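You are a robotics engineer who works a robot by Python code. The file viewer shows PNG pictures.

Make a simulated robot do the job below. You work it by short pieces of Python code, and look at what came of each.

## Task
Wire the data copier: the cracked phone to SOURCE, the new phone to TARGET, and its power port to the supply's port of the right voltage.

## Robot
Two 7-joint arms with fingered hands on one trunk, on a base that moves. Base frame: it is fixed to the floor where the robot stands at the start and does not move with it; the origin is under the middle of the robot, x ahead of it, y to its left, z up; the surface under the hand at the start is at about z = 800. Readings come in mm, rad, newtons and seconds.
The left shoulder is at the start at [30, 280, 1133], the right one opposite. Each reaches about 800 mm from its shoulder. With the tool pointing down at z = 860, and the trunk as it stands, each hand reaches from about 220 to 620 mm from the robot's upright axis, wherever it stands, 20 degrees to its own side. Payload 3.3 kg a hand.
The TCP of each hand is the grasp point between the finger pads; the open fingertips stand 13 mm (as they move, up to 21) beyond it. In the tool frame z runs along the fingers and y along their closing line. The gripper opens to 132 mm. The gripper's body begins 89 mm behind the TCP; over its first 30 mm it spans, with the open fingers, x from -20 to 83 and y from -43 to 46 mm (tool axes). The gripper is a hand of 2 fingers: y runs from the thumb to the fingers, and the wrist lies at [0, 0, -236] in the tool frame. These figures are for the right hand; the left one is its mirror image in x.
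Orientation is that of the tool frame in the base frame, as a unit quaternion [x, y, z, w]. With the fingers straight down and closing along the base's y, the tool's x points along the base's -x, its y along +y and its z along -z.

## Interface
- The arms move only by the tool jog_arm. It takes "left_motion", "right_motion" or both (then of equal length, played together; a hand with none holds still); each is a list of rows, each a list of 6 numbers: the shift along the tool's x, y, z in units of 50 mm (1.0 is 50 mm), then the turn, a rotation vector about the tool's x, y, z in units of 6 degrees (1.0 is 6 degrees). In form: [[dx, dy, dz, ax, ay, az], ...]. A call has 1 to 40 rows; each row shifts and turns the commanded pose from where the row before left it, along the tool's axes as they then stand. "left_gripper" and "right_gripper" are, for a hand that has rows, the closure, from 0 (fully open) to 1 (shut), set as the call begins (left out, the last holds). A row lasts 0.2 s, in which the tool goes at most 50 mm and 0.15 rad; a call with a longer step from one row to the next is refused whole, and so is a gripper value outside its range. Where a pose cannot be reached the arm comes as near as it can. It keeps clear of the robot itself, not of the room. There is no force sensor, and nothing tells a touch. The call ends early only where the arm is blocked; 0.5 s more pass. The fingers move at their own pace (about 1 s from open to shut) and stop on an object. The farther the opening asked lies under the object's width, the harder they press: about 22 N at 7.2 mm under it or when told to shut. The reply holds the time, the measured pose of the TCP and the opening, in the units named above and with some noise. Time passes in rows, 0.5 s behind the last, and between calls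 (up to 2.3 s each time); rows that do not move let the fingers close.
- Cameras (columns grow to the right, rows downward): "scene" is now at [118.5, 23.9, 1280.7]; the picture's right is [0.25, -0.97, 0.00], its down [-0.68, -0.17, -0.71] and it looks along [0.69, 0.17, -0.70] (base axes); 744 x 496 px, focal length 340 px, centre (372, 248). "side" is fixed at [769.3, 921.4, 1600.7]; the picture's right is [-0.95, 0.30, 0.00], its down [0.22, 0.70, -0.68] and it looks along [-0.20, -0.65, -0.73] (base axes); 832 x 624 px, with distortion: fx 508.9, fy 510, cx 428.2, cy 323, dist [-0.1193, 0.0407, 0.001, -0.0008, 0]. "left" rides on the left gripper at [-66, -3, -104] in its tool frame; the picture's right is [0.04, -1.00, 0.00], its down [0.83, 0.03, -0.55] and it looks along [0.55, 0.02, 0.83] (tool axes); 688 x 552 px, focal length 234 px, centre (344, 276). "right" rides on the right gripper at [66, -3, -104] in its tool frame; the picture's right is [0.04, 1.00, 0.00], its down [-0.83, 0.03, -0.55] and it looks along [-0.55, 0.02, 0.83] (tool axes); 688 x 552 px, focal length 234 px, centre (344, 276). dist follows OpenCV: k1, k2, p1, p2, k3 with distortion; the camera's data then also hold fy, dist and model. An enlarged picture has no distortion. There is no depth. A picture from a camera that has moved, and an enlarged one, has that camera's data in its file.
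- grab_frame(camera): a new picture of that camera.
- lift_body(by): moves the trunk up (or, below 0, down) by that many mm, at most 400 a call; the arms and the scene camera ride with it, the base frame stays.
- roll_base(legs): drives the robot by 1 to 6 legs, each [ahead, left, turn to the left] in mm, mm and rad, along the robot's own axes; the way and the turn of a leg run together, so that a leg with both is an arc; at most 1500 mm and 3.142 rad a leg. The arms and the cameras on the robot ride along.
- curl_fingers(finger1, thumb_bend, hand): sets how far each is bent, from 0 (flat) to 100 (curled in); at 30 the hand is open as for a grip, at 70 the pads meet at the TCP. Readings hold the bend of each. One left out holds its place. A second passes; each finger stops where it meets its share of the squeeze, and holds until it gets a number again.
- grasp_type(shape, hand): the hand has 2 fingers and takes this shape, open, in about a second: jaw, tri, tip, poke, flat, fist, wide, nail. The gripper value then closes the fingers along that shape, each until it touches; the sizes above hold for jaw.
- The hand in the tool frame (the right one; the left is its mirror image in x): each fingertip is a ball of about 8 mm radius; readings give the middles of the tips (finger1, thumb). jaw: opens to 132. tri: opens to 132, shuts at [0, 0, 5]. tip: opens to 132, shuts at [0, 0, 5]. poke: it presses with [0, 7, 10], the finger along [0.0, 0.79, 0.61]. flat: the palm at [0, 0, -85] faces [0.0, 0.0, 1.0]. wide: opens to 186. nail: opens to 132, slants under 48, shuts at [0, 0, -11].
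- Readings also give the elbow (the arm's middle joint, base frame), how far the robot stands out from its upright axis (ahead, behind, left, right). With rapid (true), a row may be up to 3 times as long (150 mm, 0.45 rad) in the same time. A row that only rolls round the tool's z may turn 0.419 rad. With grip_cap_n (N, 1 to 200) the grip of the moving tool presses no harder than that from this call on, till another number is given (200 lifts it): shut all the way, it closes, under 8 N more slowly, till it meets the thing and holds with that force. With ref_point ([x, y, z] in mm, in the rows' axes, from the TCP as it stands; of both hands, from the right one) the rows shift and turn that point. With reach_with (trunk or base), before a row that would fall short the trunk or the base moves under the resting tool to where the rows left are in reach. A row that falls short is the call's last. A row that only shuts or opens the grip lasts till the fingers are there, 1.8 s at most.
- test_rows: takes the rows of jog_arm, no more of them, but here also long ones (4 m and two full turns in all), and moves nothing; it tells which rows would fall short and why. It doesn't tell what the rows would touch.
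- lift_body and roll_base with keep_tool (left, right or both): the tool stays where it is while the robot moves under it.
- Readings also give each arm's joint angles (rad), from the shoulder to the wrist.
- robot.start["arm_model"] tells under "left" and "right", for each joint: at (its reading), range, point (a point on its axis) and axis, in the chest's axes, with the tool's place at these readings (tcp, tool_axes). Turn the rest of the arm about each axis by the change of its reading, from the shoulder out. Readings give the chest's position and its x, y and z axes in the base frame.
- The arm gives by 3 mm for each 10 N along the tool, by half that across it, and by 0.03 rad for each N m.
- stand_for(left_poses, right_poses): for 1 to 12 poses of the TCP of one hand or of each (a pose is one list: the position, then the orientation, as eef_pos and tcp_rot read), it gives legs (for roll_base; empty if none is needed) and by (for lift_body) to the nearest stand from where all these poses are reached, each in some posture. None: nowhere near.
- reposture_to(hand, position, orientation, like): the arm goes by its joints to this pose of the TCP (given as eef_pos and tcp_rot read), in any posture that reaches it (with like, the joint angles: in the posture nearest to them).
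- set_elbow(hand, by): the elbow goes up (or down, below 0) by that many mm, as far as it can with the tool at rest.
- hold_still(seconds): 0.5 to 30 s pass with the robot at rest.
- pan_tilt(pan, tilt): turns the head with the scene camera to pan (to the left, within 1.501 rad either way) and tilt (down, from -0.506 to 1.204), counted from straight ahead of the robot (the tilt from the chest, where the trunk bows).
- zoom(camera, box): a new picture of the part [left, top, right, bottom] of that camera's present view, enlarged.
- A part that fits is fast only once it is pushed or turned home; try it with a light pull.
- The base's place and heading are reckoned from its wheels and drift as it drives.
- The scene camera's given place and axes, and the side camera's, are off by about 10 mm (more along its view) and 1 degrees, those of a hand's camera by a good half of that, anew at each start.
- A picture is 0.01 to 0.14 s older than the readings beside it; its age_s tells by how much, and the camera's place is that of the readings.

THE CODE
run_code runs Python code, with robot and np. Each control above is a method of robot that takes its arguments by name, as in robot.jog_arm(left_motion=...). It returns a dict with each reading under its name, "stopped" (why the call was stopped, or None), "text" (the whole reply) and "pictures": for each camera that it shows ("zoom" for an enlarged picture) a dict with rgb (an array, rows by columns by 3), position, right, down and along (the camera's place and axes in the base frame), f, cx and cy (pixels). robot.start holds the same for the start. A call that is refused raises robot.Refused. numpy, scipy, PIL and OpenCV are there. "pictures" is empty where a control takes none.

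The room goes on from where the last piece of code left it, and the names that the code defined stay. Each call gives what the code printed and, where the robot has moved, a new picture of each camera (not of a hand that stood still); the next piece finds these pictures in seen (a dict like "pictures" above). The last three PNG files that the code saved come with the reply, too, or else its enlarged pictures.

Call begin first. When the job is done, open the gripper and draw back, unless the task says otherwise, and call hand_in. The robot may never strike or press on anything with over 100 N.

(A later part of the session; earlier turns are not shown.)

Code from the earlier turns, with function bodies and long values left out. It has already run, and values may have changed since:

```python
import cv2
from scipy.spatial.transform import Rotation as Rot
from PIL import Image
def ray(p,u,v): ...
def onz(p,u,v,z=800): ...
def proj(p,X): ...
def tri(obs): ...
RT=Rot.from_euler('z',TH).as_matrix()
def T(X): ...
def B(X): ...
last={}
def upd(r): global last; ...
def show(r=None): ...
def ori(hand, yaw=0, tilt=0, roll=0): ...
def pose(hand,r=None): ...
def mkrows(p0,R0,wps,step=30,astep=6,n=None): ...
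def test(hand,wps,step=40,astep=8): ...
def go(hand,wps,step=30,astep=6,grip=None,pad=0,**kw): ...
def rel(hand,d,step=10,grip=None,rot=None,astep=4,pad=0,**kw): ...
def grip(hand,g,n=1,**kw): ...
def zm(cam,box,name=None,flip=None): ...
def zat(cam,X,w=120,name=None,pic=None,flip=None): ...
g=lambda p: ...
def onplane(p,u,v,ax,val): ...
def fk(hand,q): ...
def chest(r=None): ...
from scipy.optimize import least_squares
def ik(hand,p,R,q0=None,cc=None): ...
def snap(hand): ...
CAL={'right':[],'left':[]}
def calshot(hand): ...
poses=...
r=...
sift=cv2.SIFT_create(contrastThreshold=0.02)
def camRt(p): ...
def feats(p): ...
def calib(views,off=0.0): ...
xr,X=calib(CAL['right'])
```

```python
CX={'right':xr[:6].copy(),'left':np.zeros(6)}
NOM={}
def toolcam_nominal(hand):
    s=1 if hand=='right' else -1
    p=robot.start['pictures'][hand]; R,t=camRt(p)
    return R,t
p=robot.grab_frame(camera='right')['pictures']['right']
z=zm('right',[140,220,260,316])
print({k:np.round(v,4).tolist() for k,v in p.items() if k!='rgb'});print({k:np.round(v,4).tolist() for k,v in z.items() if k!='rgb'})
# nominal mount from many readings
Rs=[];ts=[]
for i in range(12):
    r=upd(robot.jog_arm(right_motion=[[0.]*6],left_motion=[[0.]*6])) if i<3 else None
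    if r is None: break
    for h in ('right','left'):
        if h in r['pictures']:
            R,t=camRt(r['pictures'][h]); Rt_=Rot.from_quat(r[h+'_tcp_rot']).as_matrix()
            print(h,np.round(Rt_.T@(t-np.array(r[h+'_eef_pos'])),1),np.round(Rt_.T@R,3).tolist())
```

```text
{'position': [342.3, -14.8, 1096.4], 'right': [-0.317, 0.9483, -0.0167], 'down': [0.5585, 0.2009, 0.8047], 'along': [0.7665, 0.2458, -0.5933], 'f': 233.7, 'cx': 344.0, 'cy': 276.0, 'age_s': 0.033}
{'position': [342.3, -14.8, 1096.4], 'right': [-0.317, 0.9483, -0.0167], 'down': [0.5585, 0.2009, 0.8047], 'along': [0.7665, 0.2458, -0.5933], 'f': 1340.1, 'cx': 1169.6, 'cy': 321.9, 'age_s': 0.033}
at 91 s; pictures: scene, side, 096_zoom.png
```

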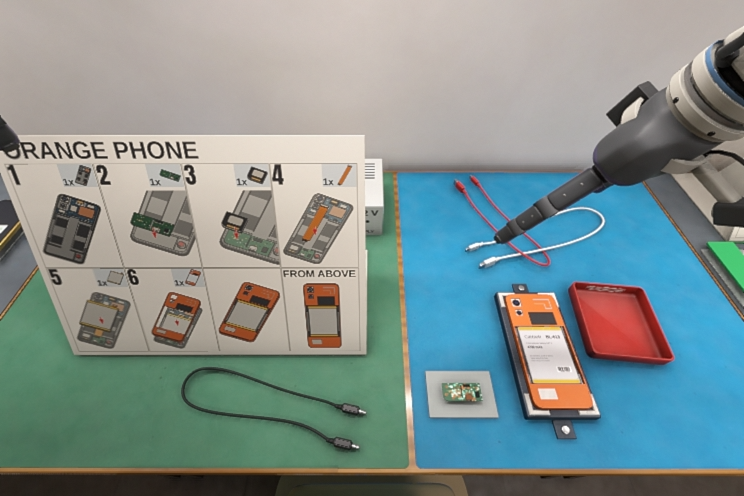

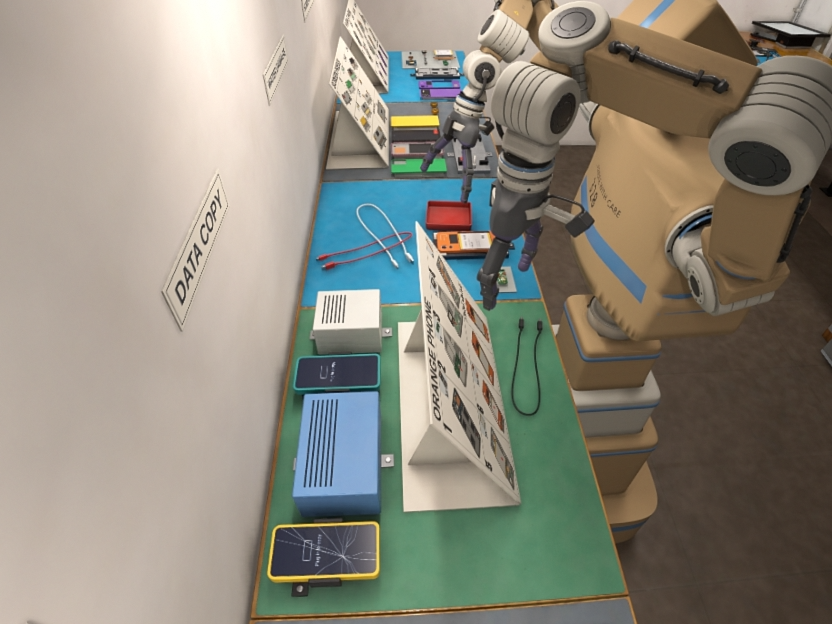

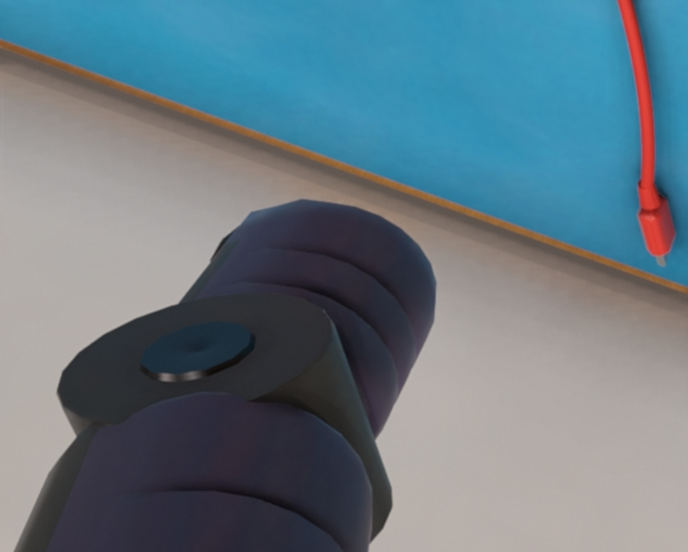

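```python
MOUNT={'right':[],'left':[]}
def upd(r):
    global last
    last=r
    if r.get('stopped'): print('STOPPED',r['stopped'])
    if 'short' in r['text']: print('NOTE',[l for l in r['text'].split('\n') if 'short' in l])
    for h in ('right','left'):
        if h in r.get('pictures',{}):
            R,t=camRt(r['pictures'][h]); Q=Rot.from_quat(r[h+'_tcp_rot']).as_matrix()
            MOUNT[h].append((Q.T@(t-np.array(r[h+'_eef_pos'])),Q.T@R))
    return r
def mount(h):
    return np.mean([m[0] for m in MOUNT[h]],0),Rot.from_matrix([m[1] for m in MOUNT[h]]).mean().as_matrix()
def fix(p,cam,flip=False):
    R,t=camRt(p); q=dict(p); R=RT.T@R; t=T(t)
    if cam in ('left','right'):
        mt,mR=mount(cam); q['toolR']=R@mR.T; q['toolp']=t-q['toolR']@mt
    if cam in CX:
        x=CX[cam]; t=t+R@x[:3]; R=R@Rot.from_rotvec(x[3:6]*1e-3).as_matrix()
    q.update(position=t,right=R[:,0],down=R[:,1],along=R[:,2])
    if flip:
        H,W=p['rgb'].shape[:2]
        q.update(rgb=np.ascontiguousarray(p['rgb'][::-1,::-1]),right=-R[:,0],down=-R[:,1],cx=W-p['cx'],cy=H-p['cy'])
    return q
def look(cam,X=None,w=120,name=None,flip=None,marks=(),gain=None):
    p0=robot.grab_frame(camera=cam)['pictures'][cam]; p=fix(p0,cam)
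    if flip is None: flip=(cam in('left','right')) and p['down'][2]>0.0
    if X is not None:
        u,v=proj(p,X); H,W=p['rgb'].shape[:2]; h=w*H/W
        u=np.clip(u,w/2,W-w/2); v=np.clip(v,h/2,H-h/2)
        p0=robot.zoom(camera=cam,box=[float(a) for a in (u-w/2,v-h/2,u+w/2,v+h/2)])['pictures']['zoom']
    q=fix(p0,cam,flip)
    if name: draw(q,name,marks,gain)
    return q
def draw(q,name,marks=(),gain=None):
    im=q['rgb'].copy()
    if gain: im=(255*(im/255.)**gain).astype(np.uint8)
    for m in marks:
        m=np.array(m,float)
        if m.ndim==1:
            u,v=proj(q,m)-0.5; cv2.drawMarker(im,(int(round(u)),int(round(v))),(255,255,0),cv2.MARKER_CROSS,10,1)
        else:
            P=np.array([proj(q,a)-0.5 for a in m]); cv2.polylines(im,[np.round(P*16).astype(np.int32)],False,(255,255,0),1,cv2.LINE_AA,4)
    Image.fromarray(im).save(name+'.png')
def tips(hand,q):
    return [q['toolp']+q['toolR']@np.array(t) for t in last[hand+'_fingertips']]
def ball(q,c,r=8):
    d=c-q['position'];d/=np.linalg.norm(d);a=np.cross(d,[0.1,0.2,1]);a/=np.linalg.norm(a);b=np.cross(d,a)
    return [c+r*(np.cos(t)*a+np.sin(t)*b) for t in np.linspace(0,2*np.pi,30)]
go('right',[([420,130,1020],ori('right',100)),([520,110,980],ori('right',200,-20)),([650,115,880],ori('right',200,-42))],grip=0.75,step=40,astep=8)
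A=look('right',[715,130,808],150,'a')
go('right',[([690,140,845],ori('right',200,-42))])
Bq=look('right',[710,135,812],170)
draw(Bq,'b',[ball(Bq,t) for t in tips('right',Bq)])
print(mount('right'),last['right_fingertips'],Bq['toolp'],pose('right')[0])
```

```text
numpy/_core/fromnumeric.py:3860: RuntimeWarning: Mean of empty slice.
  return _methods._mean(a, axis=axis, dtype=dtype,
numpy/_core/_methods.py:144: RuntimeWarning: invalid value encountered in scalar divide
  ret = ret.dtype.type(ret / rcount)
Traceback (most recent call last):
  File "code18", line 52, in <module>
    A=look('right',[715,130,808],150,'a')
  File "code18", line 27, in look
    p0=robot.grab_frame(camera=cam)['pictures'][cam]; p=fix(p0,cam)
                                                        ~~~^^^^^^^^
  File "code18", line 18, in fix
    mt,mR=mount(cam); q['toolR']=R@mR.T; q['toolp']=t-q['toolR']@mt
          ~~~~~^^^^^
  File "code18", line 14, in mount
    return np.mean([m[0] for m in MOUNT[h]],0),Rot.from_matrix([m[1] for m in MOUNT[h]]).mean().as_matrix()
                                               ~~~~~~~~~~~~~~~^^^^^^^^^^^^^^^^^^^^^^^^^^
ValueError: Expected `matrix` to have shape (3, 3) or (N, 3, 3), got (0,)
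at 97 s; pictures: scene, right, side
```

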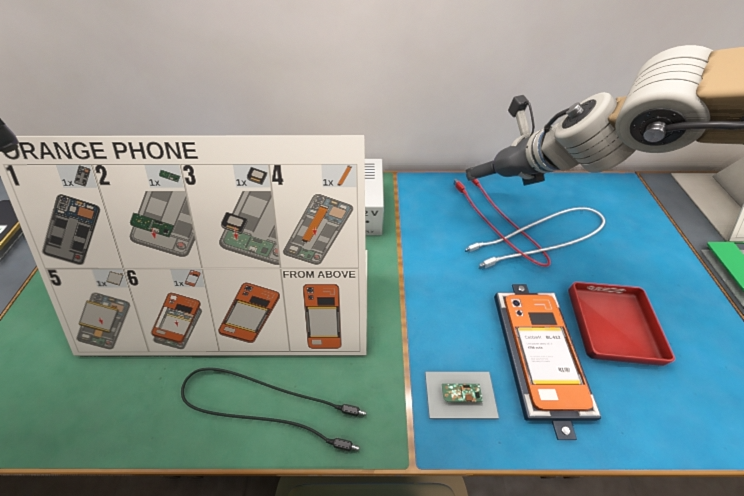

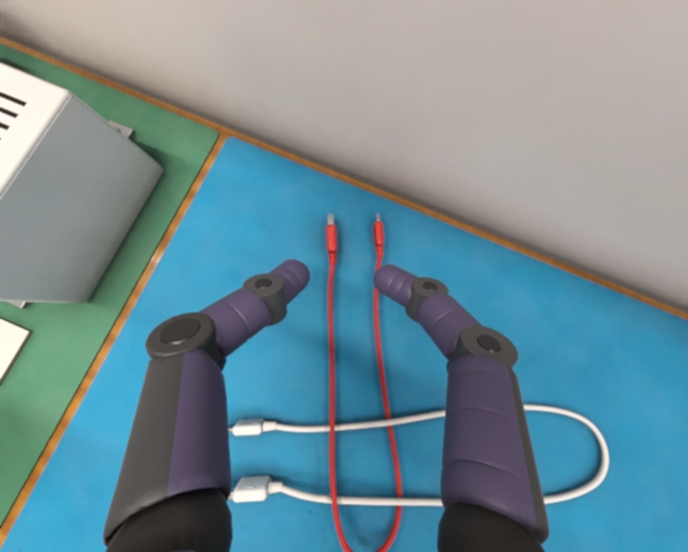

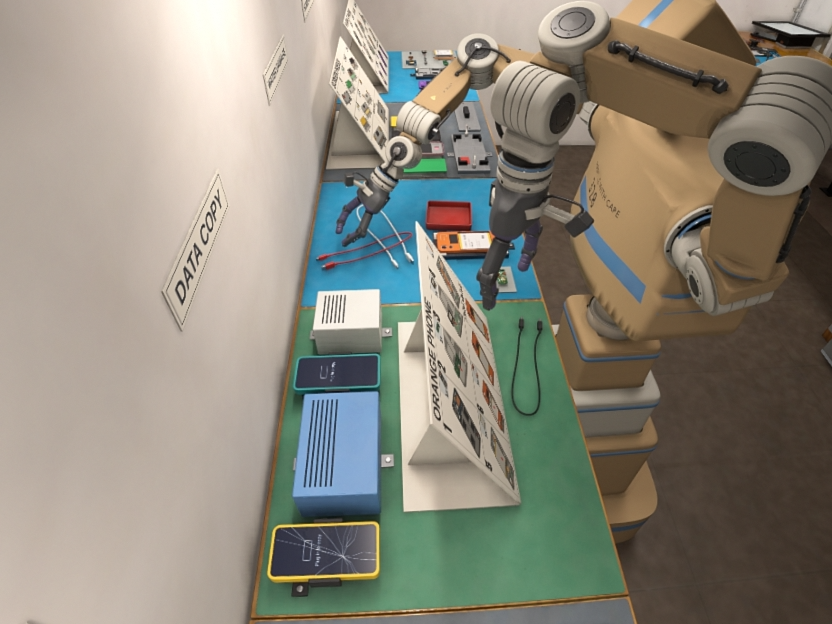

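```python
def logmount(h,p):
    R,t=camRt(p); Q=Rot.from_quat(last[h+'_tcp_rot']).as_matrix()
    MOUNT[h].append((Q.T@(t-np.array(last[h+'_eef_pos'])),Q.T@R))
def look(cam,X=None,w=120,name=None,flip=None,marks=(),gain=None):
    p0=robot.grab_frame(camera=cam)['pictures'][cam]
    if cam in MOUNT: logmount(cam,p0)
    p=fix(p0,cam)
    if flip is None: flip=(cam in('left','right')) and p['down'][2]>0.0
    if X is not None:
        u,v=proj(p,X); H,W=p['rgb'].shape[:2]; h=w*H/W
        u=np.clip(u,w/2,W-w/2); v=np.clip(v,h/2,H-h/2)
        p0=robot.zoom(camera=cam,box=[float(a) for a in (u-w/2,v-h/2,u+w/2,v+h/2)])['pictures']['zoom']
    q=fix(p0,cam,flip)
    if name: draw(q,name,marks,gain)
    return q
A=look('right',[715,130,808],150,'a')
go('right',[([690,140,845],ori('right',200,-42))])
Bq=look('right',[710,135,812],170)
draw(Bq,'b',[ball(Bq,t) for t in tips('right',Bq)])
print(MOUNT['right'],last['right_fingertips'],Bq['toolp'],pose('right')[0])
```

```text
[(array([  67.1,   -1.8, -104.4]), array([[ 0. , -0.8, -0.6],
       [ 1. ,  0. ,  0. ],
       [-0. , -0.6,  0.8]])), (array([  66.7,   -3.8, -105.5]), array([[ 0. , -0.8, -0.6],
       [ 1. ,  0. ,  0. ],
       [ 0. , -0.6,  0.8]]))] [[-0.1, 24.5, 5.1], [-0.5, -25.3, 5.3]] [688.7 140.7 844.9] [689.5 139.8 844.6]
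at 98 s; pictures: scene, right, side, a.png, b.png
```

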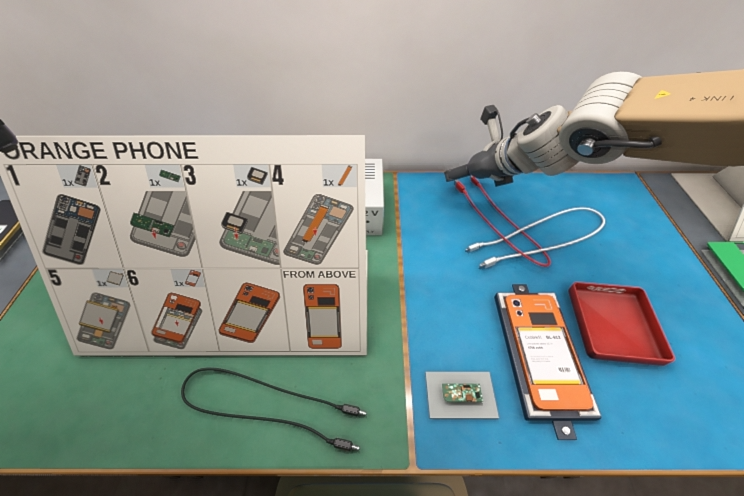

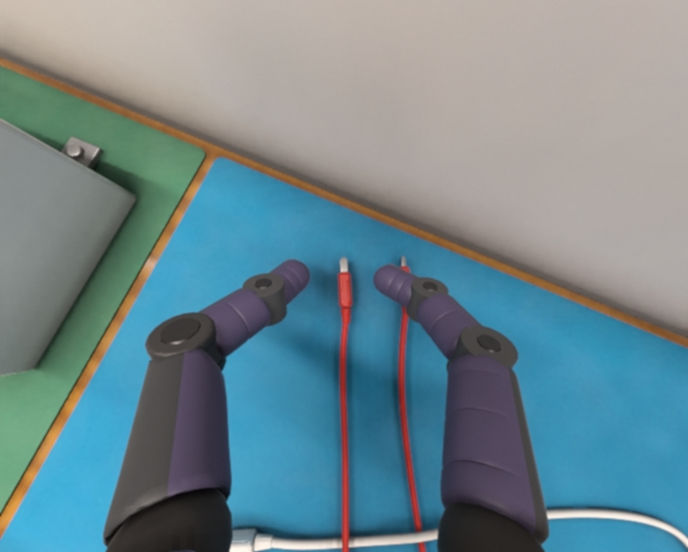

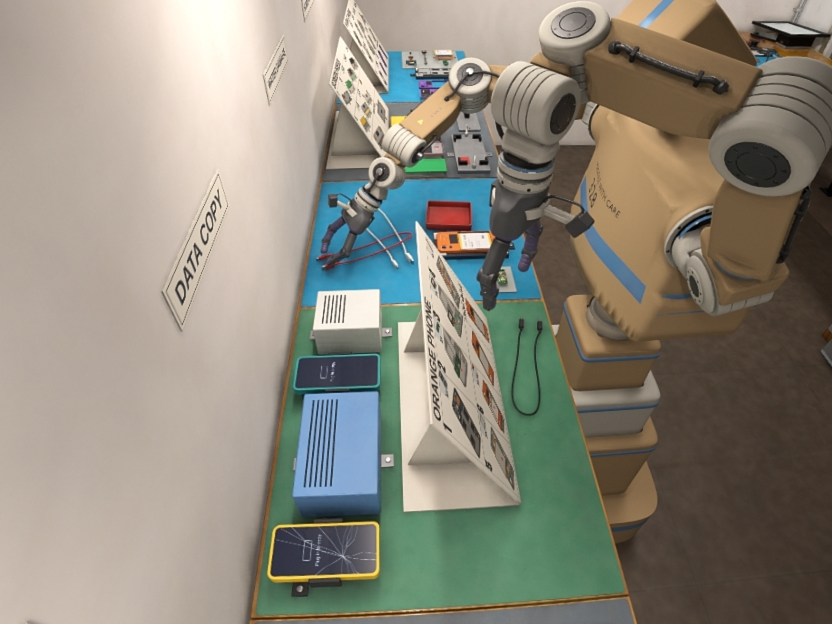

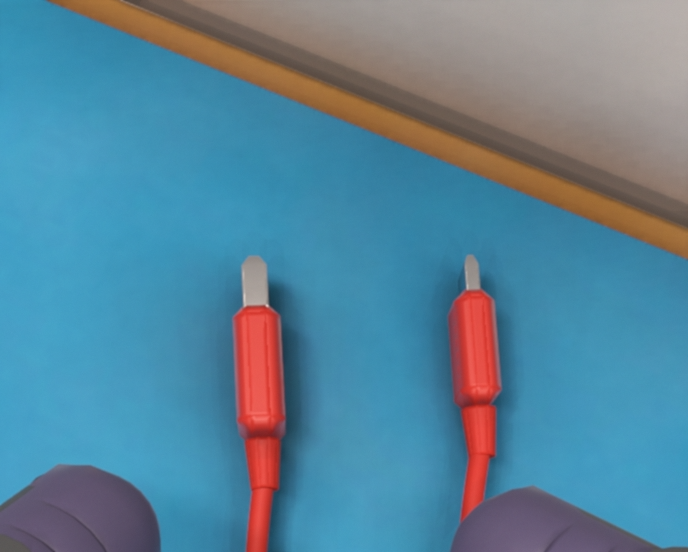

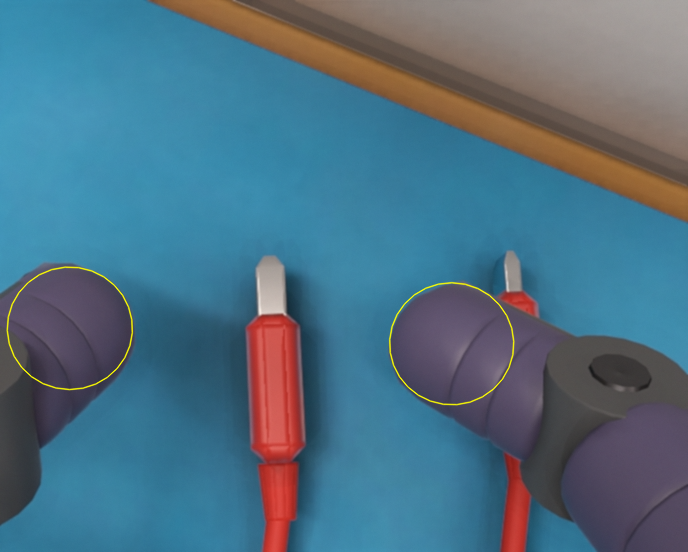

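```python
for n,a,b in [('tip',(254,256),(269,256)),('bf',(256,306),(273,315)),('br',(261,437),(278,462)),('relief',(264,488),(280,519)),('Ctip',(471,255),(511,251)),('Cbf',(474,290),(517,291))]:
    print(n,tri([(A,*a),(Bq,*b)]),onz(Bq,*b,z=812))
print(onz(Bq,247,380,812),onz(Bq,303,380,812))
print(Bq['position'])
```

```text
tip (array([707.9, 146.2, 816.9]), array([1.2, 1.2])) [708.3 147.6 812. ]
bf (array([699.2, 142.1, 818. ]), array([1.1, 1.1])) [699.5 143.2 812. ]
br (array([678.6, 132.6, 814.3]), array([1., 1.])) [678.  133.4 812. ]
relief (array([670.6, 128.8, 812.6]), array([1.1, 1.1])) [669.9 129.7 812. ]
Ctip (array([725.9, 110.2, 810.8]), array([1.1, 1.1])) [724.6 111.2 812. ]
Cbf (array([719.5, 107.2, 811.6]), array([0.9, 0.9])) [718.7 107.9 812. ]
[688.2 143.  812. ] [691.6 134.7 812. ]
[674.7 136.2 963.3]
at 98 s; pictures: none, as the robot has not moved
```

```python
def above(c,R,dz=0): return np.array(c,float)-5*R[:,2]+[0,0,dz]
R=ori('right',204.5,-42); c=[688.8,137.9,810.3]
go('right',[(above(c,R,20),R)],grip=0.84,step=15)
go('right',[(above(c,R),R)],step=6)
q=look('right',c,170); draw(q,'a',[ball(q,t) for t in tips('right',q)]); print(pose('right')[0],last['right_opening'])
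grip('right',1.0,n=3,grip_cap_n=12)
print(last['right_opening'],last['right_fingertips'])
rel('right',[-10,-4,25],step=8)
q=look('right',pose('right')[0],170,'b');print(last['right_opening'])
```

```text
[686.1 136.3 814.7] 20.4
3.8 [[-0.1, 11.2, 5.0], [-0.5, -9.9, 3.8]]
2.5
at 102 s; pictures: scene, right, side, a.png, b.png
```

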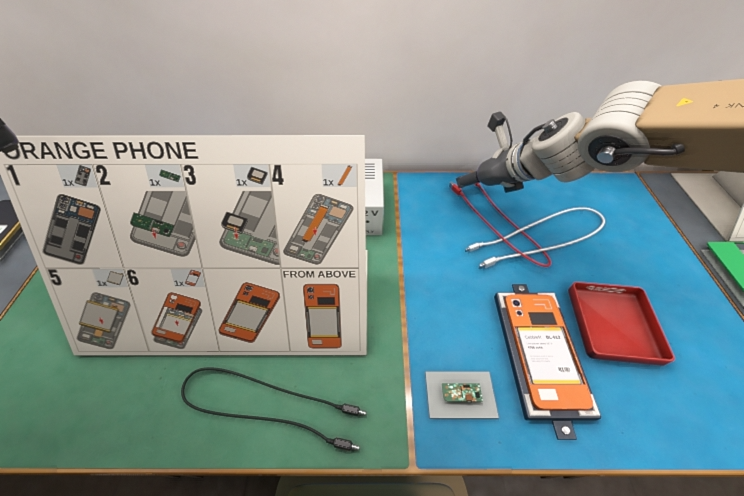

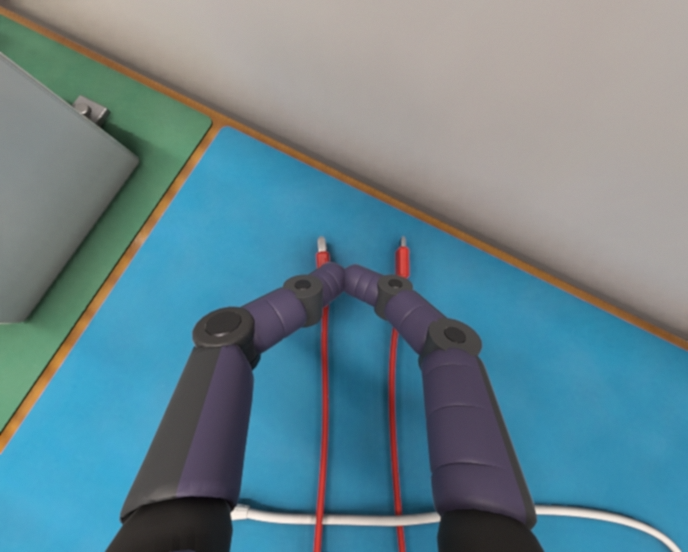

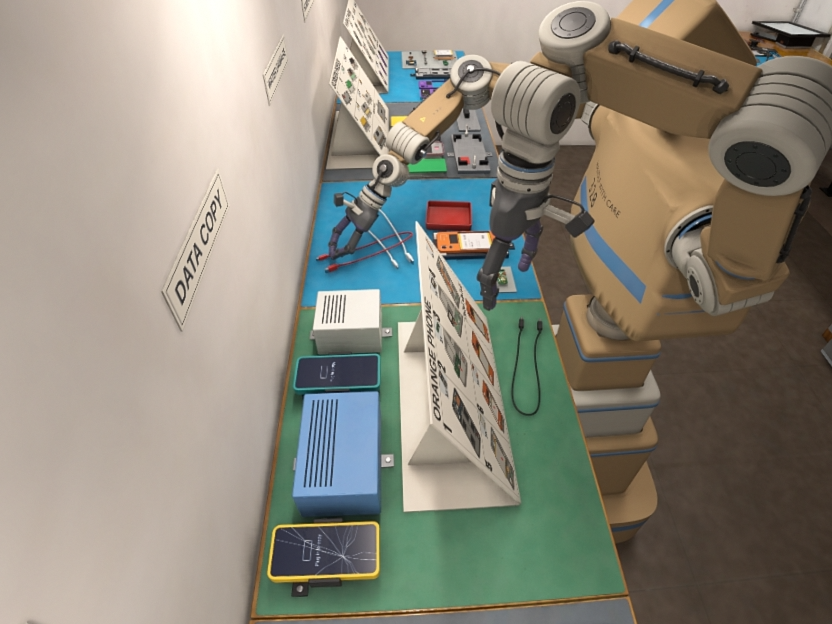

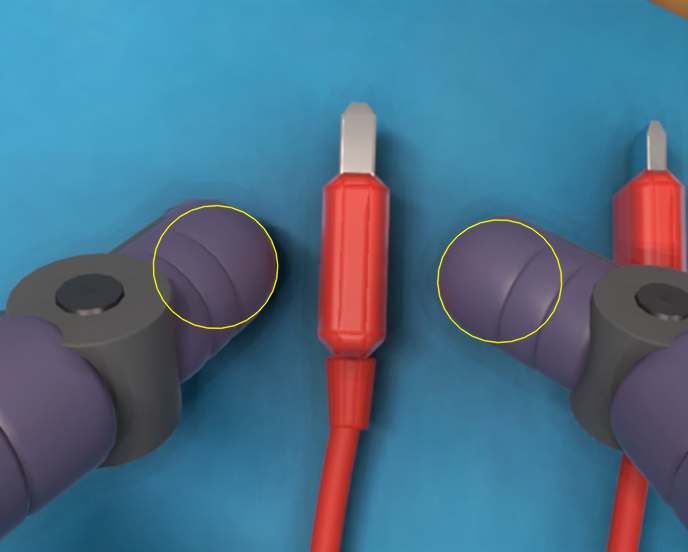

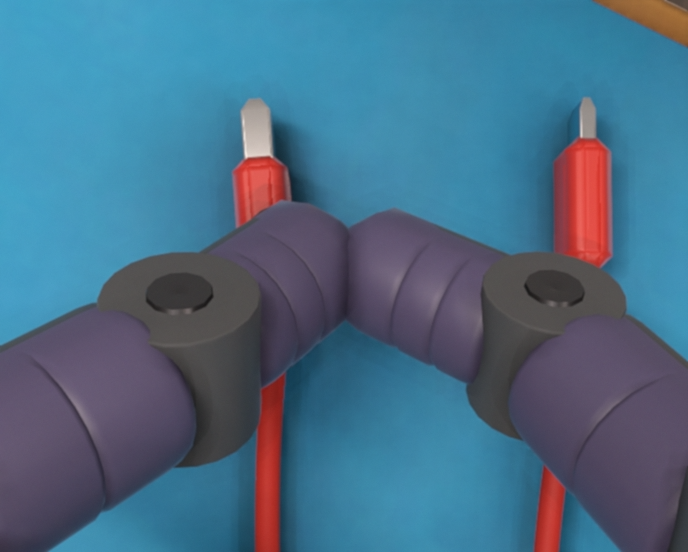

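```python
def lookavg(cam,X=None,w=120,name=None,n=4,**kw):
    qs=[]
    for i in range(n-1):
        upd(robot.hold_still(seconds=0.5)); p=robot.grab_frame(camera=cam)['pictures'][cam]; logmount(cam,p); qs.append(fix(p,cam))
    upd(robot.hold_still(seconds=0.5))
    q=look(cam,X,w,None,**kw); sg=1 if q['right']@qs[0]['right']>0 else -1
    Rs=[camRt(a)[0]@np.diag([sg,sg,1]) for a in qs]+[camRt(q)[0]]; qs.append(q.copy())
    P=np.array([a['position'] for a in qs]); Rm=Rot.from_matrix(Rs).mean()
    q['spread']=(P.std(0,ddof=1),1e3*(Rot.from_matrix(Rs)*Rm.inv()).as_rotvec().std(0,ddof=1)); R=Rm.as_matrix()
    q.update(position=P.mean(0),right=R[:,0],down=R[:,1],along=R[:,2],toolp=np.mean([a['toolp'] for a in qs],0),toolR=Rot.from_matrix([a['toolR'] for a in qs]).mean().as_matrix())
    if name: draw(q,name,kw.get('marks',()),kw.get('gain'))
    return q
go('right',[([660,140,850],ori('right',204,-42))],grip=0.3)
A=lookavg('right',[690,140,808],120,'a',n=6); print(A['spread'])
go('right',[([620,70,850],ori('right',240,-45))])
Bq=lookavg('right',[690,140,808],110,'b',n=6); print(Bq['spread'])
print(mount('right')[0])
```

```text
(array([0., 0., 0.]), array([0., 0., 0.]))
NOTE ['right hand out of reach, approached as far as the arm can: row 6 (row 6: joint 3, 7 at its end (1 is at the shoulder); short by 4.0 mm and 0.035 rad)']
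(array([0., 0., 0.]), array([0. , 0.1, 0. ]))
[  66.5   -2.7 -103.6]
at 111 s; pictures: scene, right, side, a.png, b.png
```

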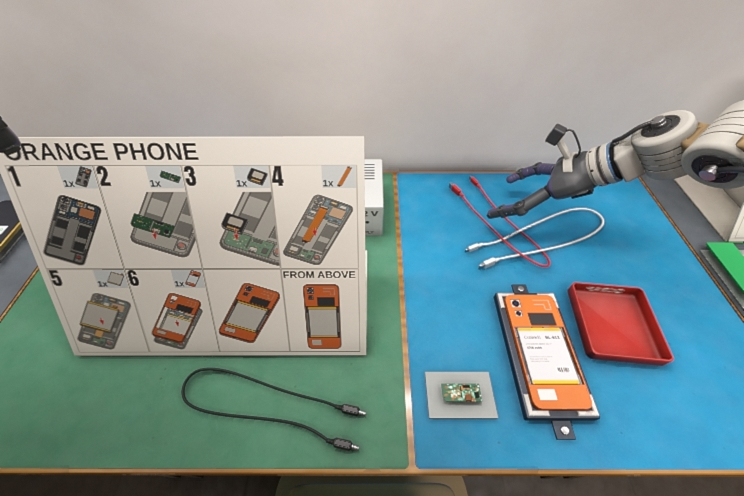

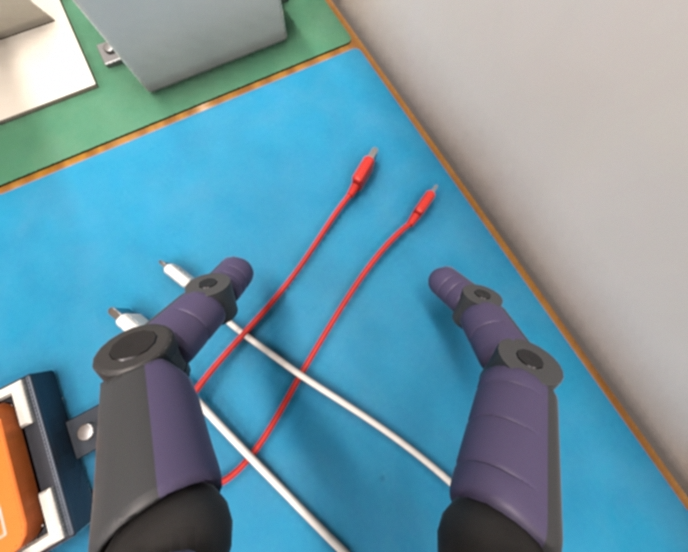

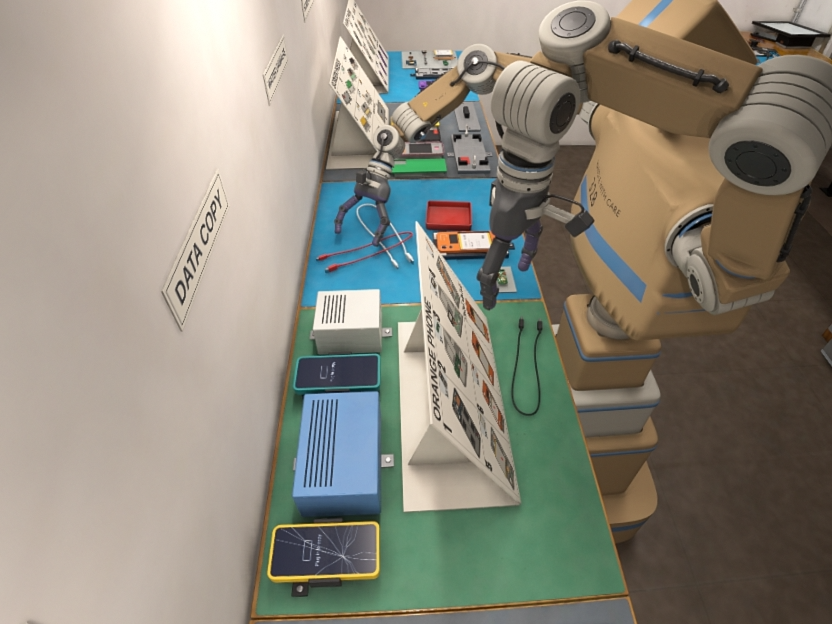

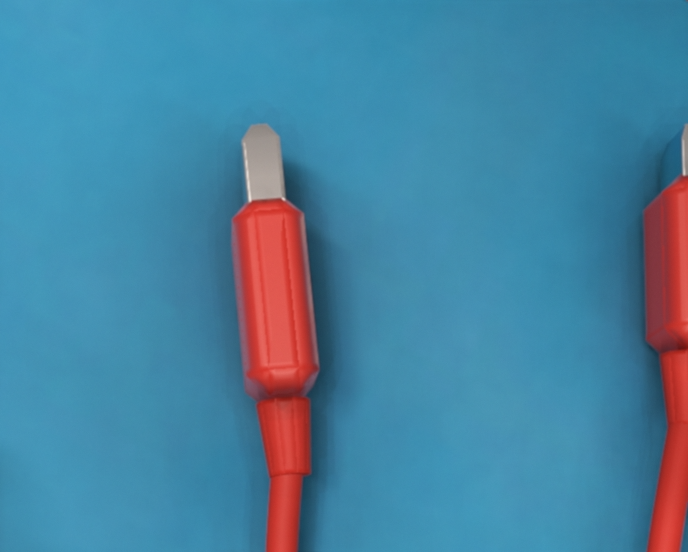

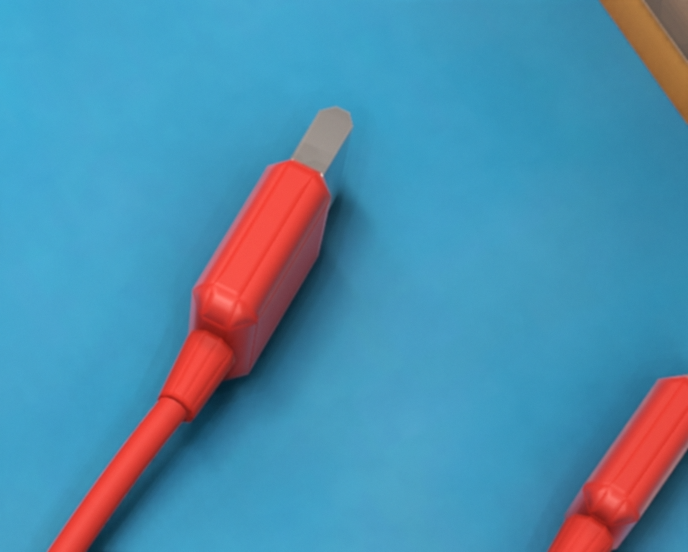

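```python
for n,a,b in [('tip',(260,125),(336,107)),('bf',(266,200),(298,163)),('br',(282,366),(219,287)),('relief',(289,473),(176,399))]:
    X,e=tri([(A,*a),(Bq,*b)]); print(n,np.round(X,1),np.round(e,2))
print(A['position'],Bq['position'])
print(np.array([m[0] for m in MOUNT['right']]).std(0))
```

```text
tip [699.9 157.5 812.4] [1.1 1.1]
bf [691.6 152.7 813.1] [1.1 1.1]
br [674.2 141.9 814.7] [1. 1.]
relief [664.7 135.6 807.7] [0.6 0.6]
[645.2 134.4 966.9] [611.6  57.3 965.4]
[0.9 0.7 0.6]
at 111 s; pictures: none, as the robot has not moved
```

```python
def matches(views):
    F=[feats(p) for p in views]; bf=cv2.BFMatcher(); M=[]
    for i in range(len(views)):
        for j in range(i+1,len(views)):
            for a,b in bf.knnMatch(F[i][1],F[j][1],k=2):
                if a.distance<0.72*b.distance: M.append((i,j,*F[i][0][a.queryIdx],*F[j][0][a.trainIdx]))
    return np.unique(np.array(M),axis=0)
def calib2(views,M,x0,sp=0.4,sr=1.5,intr=0.0):
    Rt=[camRt(p) for p in views]; f=views[0]['f'];c=np.array([views[0]['cx'],views[0]['cy']])
    I=M[:,0].astype(int);J=M[:,1].astype(int)
    R0=np.array([x[0] for x in Rt]); t0=np.array([x[1] for x in Rt]); n=len(views)
    def nrm(m,k):
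        a=(m-c-k[1:3]*intr)/(f+k[0]*intr); a=a*(1+intr*k[3]*1e-3*(a**2).sum(1))[:,None]; return np.c_[a,np.ones(len(m))]
    def res(x,sel,full=False):
        e=x[10:].reshape(n,6); a=nrm(M[sel,2:4],x[6:10]); b=nrm(M[sel,4:6],x[6:10])
        R=Rot.from_rotvec(e[:,3:]*sr*1e-3).as_matrix()@R0@Rot.from_rotvec(x[3:6]*1e-3).as_matrix(); t=t0+R0@x[:3]+e[:,:3]*sp
        da=np.einsum('nij,nj->ni',R[I[sel]],a); db=np.einsum('nij,nj->ni',R[J[sel]],b); bl=t[J[sel]]-t[I[sel]]
        na=np.cross(bl,db); nb=np.cross(bl,da); v=(da*na).sum(1)
        ga=np.einsum('nji,nj->ni',R[I[sel]],na)[:,:2]; gb=np.einsum('nji,nj->ni',R[J[sel]],nb)[:,:2]
        r=f*v/np.sqrt((ga**2).sum(1)+(gb**2).sum(1))
        if full:
            nn=np.cross(da,db); s=(np.cross(bl,db)*nn).sum(1)/(nn**2).sum(1); s2=(np.cross(bl,da)*nn).sum(1)/(nn**2).sum(1)
            return r,t[I[sel]]+da*s[:,None],np.minimum(s,s2)
        return np.r_[r/0.4,e.ravel(),x[:3]/10,x[3:6]/20,x[6:10]/10]
    x=np.zeros(10+6*n); x[:6]=x0; al=np.ones(len(M),bool)
    for th in (4,2,1.2):
        r,X,s=res(x,al,True); sel=(abs(r)<th)&(s>60)&(s<900)&(X[:,2]>780)&(X[:,2]<1100)
        o=least_squares(res,x,args=(sel,),loss='soft_l1'); x=o.x
    r,X,s=res(x,sel,True); print(sp,sr,intr,sel.sum(),np.round(r.std(),3),np.round(x[:10],2).tolist())
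    return x
MR=matches(CAL['right'])
x=calib2(CAL['right'],MR,xr[:6],0,0,0)
x=calib2(CAL['right'],MR,xr[:6],0,0,1)
x=calib2(CAL['right'],MR,xr[:6],1,3,1)
x=calib2(CAL['right'],MR,xr[:6],1,3,0)
print(np.round(x[10:].reshape(-1,6)*[1,1,1,3,3,3],1))
```

```text
0 0 0 1647 0.581 [1.89, -7.07, 2.79, -5.58, -6.2, -14.9, 0.0, 0.0, 0.0, 0.0]
0 0 1 1690 0.556 [2.13, -5.09, -2.96, -12.42, -6.59, -13.95, 5.89, 0.18, 3.71, 1.26]
1 3 1 1847 0.361 [1.72, -3.39, 0.28, -3.33, -7.5, -10.04, 3.19, -0.27, 2.17, -1.6]
1 3 0 1838 0.353 [1.48, -4.76, 4.15, 2.56, -5.45, -10.05, 0.0, -0.0, 0.0, 0.0]
[[-0.3 -0.4 -0.5  1.5 -0.8 -0.9]
 [ 2.3  0.1 -0.4  3.1  5.1 -0. ]
 [ 0.4 -0.4  0.3  2.9  1.6  2.1]
 [ 0.3  0.  -0.8 -3.2  0.1 -0.5]
 [-0.5  0.3  0.7 -2.7  1.7 -1.2]
 [-0.3  1.2  0.4 -5.   1.4 -0.2]
 [ 0.2  0.8  1.  -1.8 -1.2 -0.7]
 [-0.3  0.5 -0.3  0.4 -0.5  1.3]
 [-0.1 -0.6  0.5  1.2 -1.3  0.3]
 [-0.6 -0.6  0.6  3.3 -0.8  1.2]
 [-0.3 -0.2 -0.6 -0.2 -1.8 -0.2]
 [ 0.5 -0.2 -1.1 -1.1 -2.9  0.2]]
at 111 s; pictures: none, as the robot has not moved
```

```python
def pose(hand,r=None):
    p=robot.grab_frame(camera=hand)['pictures'][hand]
    if len(MOUNT[hand])<300: logmount(hand,p)
    q=fix(p,hand); return q['toolp'],q['toolR']
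R=ori('right',212,-42); c=np.array([682.3,147.2,812])
go('right',[(above(c,R,25),R)],grip=0.82,step=25)
go('right',[(above(c,R),R)],step=6)
z0=pose('right')[0]
for i in range(7):
    rel('right',[0,0,-1]); p,Rr=pose('right')
    print(i+1,np.round(p-z0,2).tolist(),np.round(p+5*Rr[:,2],1),last['right_fingertips'],last['right_opening'])
q=look('right',c,170); draw(q,'a',[ball(q,t) for t in tips('right',q)])
```

```text
1 [-0.0, -1.2, -0.62] [682.9 145.6 812.3] [[0.5, 20.3, 5.0], [0.9, -20.3, 5.0]] 23.7
2 [-0.71, -0.2, -1.96] [682.2 146.6 811. ] [[0.5, 20.3, 5.0], [0.9, -20.3, 5.0]] 23.7
3 [-0.83, 0.03, -2.19] [682.1 146.8 810.8] [[0.5, 20.3, 5.0], [0.9, -20.3, 5.0]] 23.8
4 [0.12, -1.1, -2.3] [683.1 145.7 810.7] [[0.5, 20.3, 5.0], [0.9, -20.3, 5.0]] 23.9
5 [0.41, -1.24, -2.6] [683.4 145.6 810.4] [[-0.2, 19.2, 4.9], [-0.5, -20.2, 4.0]] 24.8
6 [0.22, -0.19, -1.61] [683.2 146.6 811.4] [[-0.2, 19.2, 4.9], [0.0, -20.1, 4.9]] 23.4
7 [-0.72, -0.2, -3.03] [682.2 146.6 809.9] [[-0.2, 19.2, 4.9], [0.0, -20.1, 4.9]] 23.1
at 118 s; pictures: scene, right, side, a.png
```

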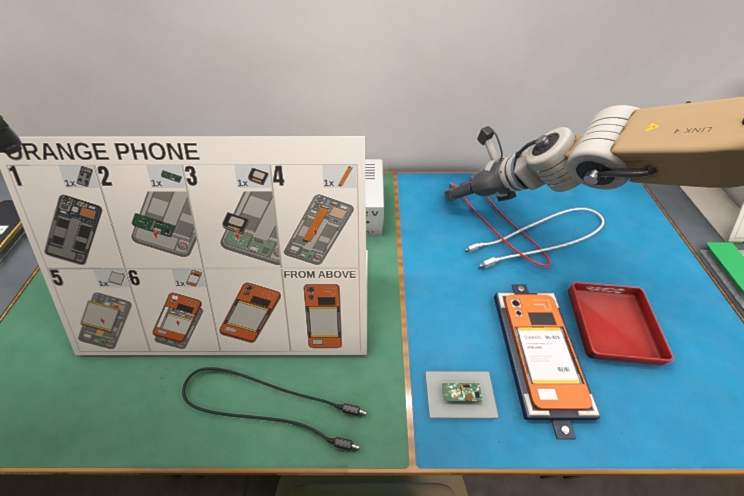

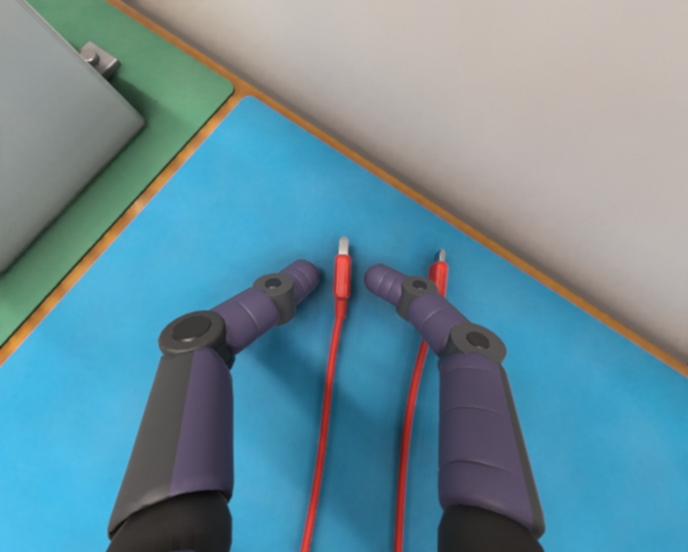

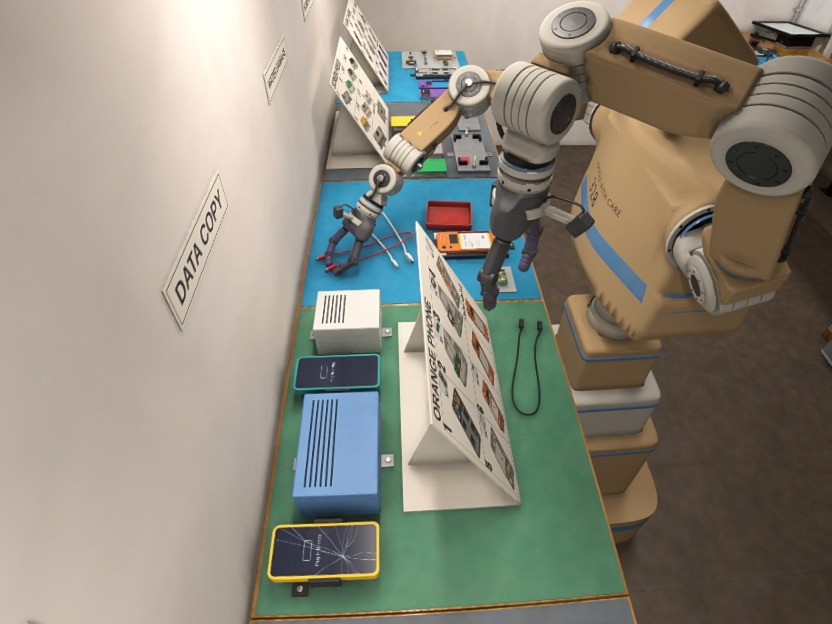

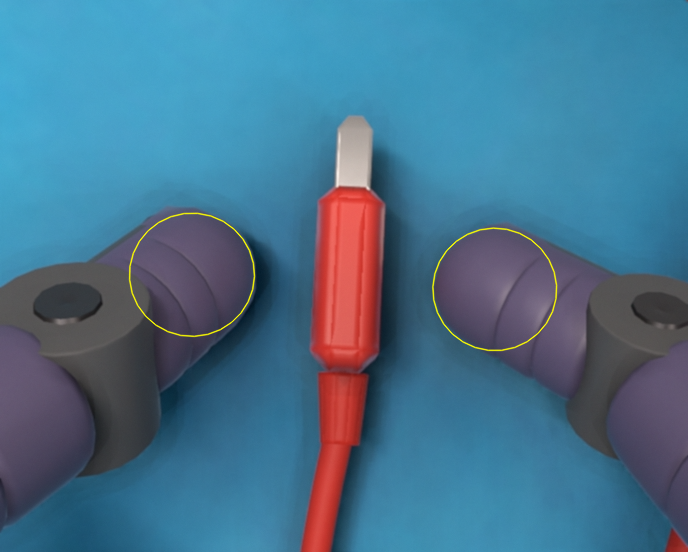

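```python
rel('right',[0,0,4.3])
grip('right',1.0,n=5,grip_cap_n=6)
print(last['right_opening'],last['right_fingertips'],pose('right')[0])
q=look('right',c,140,'a')
rel('right',[0,0,5],step=2.5)
print(last['right_opening'],last['right_fingertips'],pose('right')[0])
q=look('right',c,140,'b')
q=look('scene',c,70,'c')
```

```text
4.5 [[0.3, 9.8, 4.4], [0.7, -10.7, 4.1]] [678.7 144.9 813.8]
3.1 [[0.4, 10.8, 4.9], [0.7, -10.7, 4.1]] [678.8 144.2 817.8]
at 121 s; pictures: scene, right, side, a.png, b.png, c.png
```

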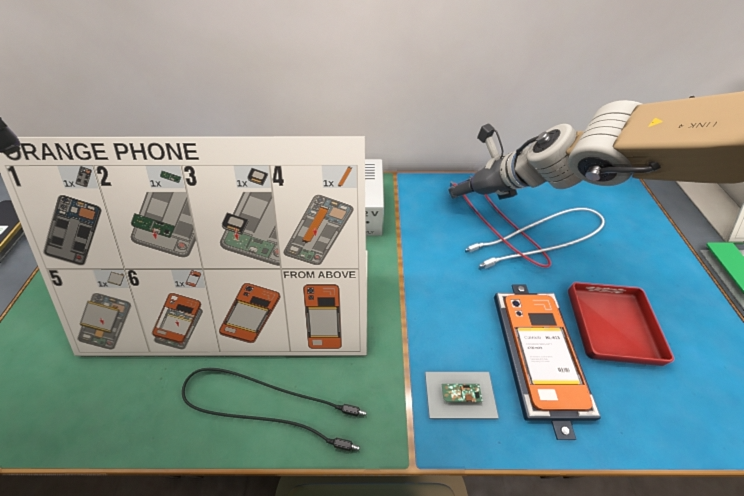

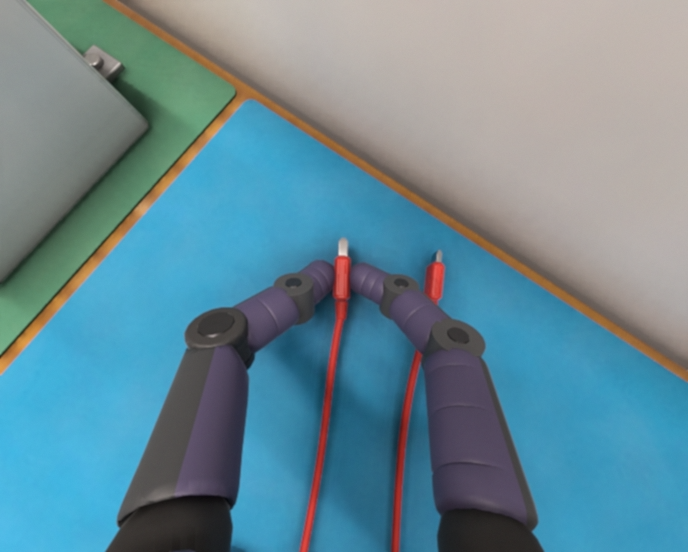

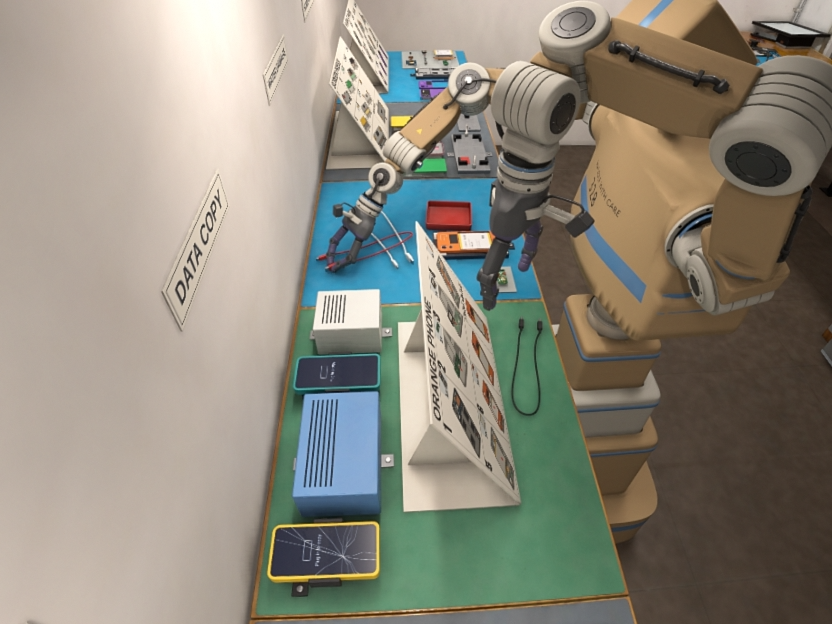

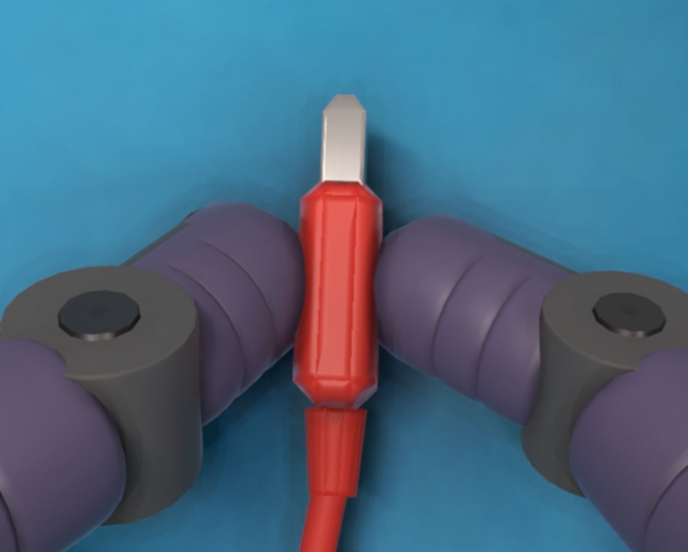

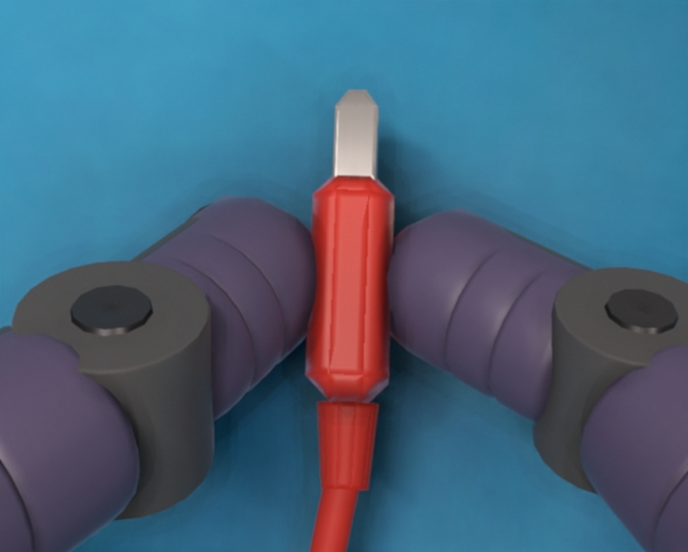

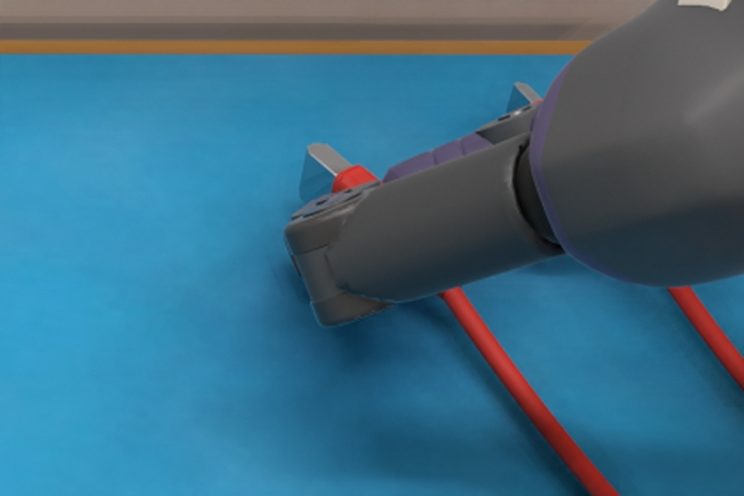

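```python
rel('right',[-8,-4,30],step=8)
q=look('right',pose('right')[0],140,'a');print(last['right_opening'],last['right_fingertips'])
go('right',[([620,150,900],ori('right',215,-40))],step=15)
q=look('right',pose('right')[0],140,'b');print(last['right_opening'],last['right_fingertips'])
show()
```

```text
3.1 [[0.4, 10.8, 4.9], [0.7, -10.7, 4.1]]
3.8 [[-0.5, 11.4, 6.0], [0.7, -10.7, 4.1]]
left T [ 380.4  599.7 1159.8] x [0.767, -0.642, -0.001] z [0.0, 0.002, -1.0] open 72.3 q [2.824, 0.374, -2.318, 1.646, -1.464, 1.056, 0.182] elb [ 179.1  690.7 1417.6]
right T [618.2 150.1 902.4] x [0.629, 0.436, 0.644] z [0.529, 0.367, -0.765] open 3.8 q [1.953, 0.506, -2.321, 1.578, -0.368, -0.038, -2.62] elb [ 318.4  -78.4 1234.8]
t 123.7 base [ 35.5 324.2] -0.17 chest [  49.1  325.3 1162.7] travel [-445.0, 316.0]
at 124 s; pictures: scene, right, side, a.png, b.png
```

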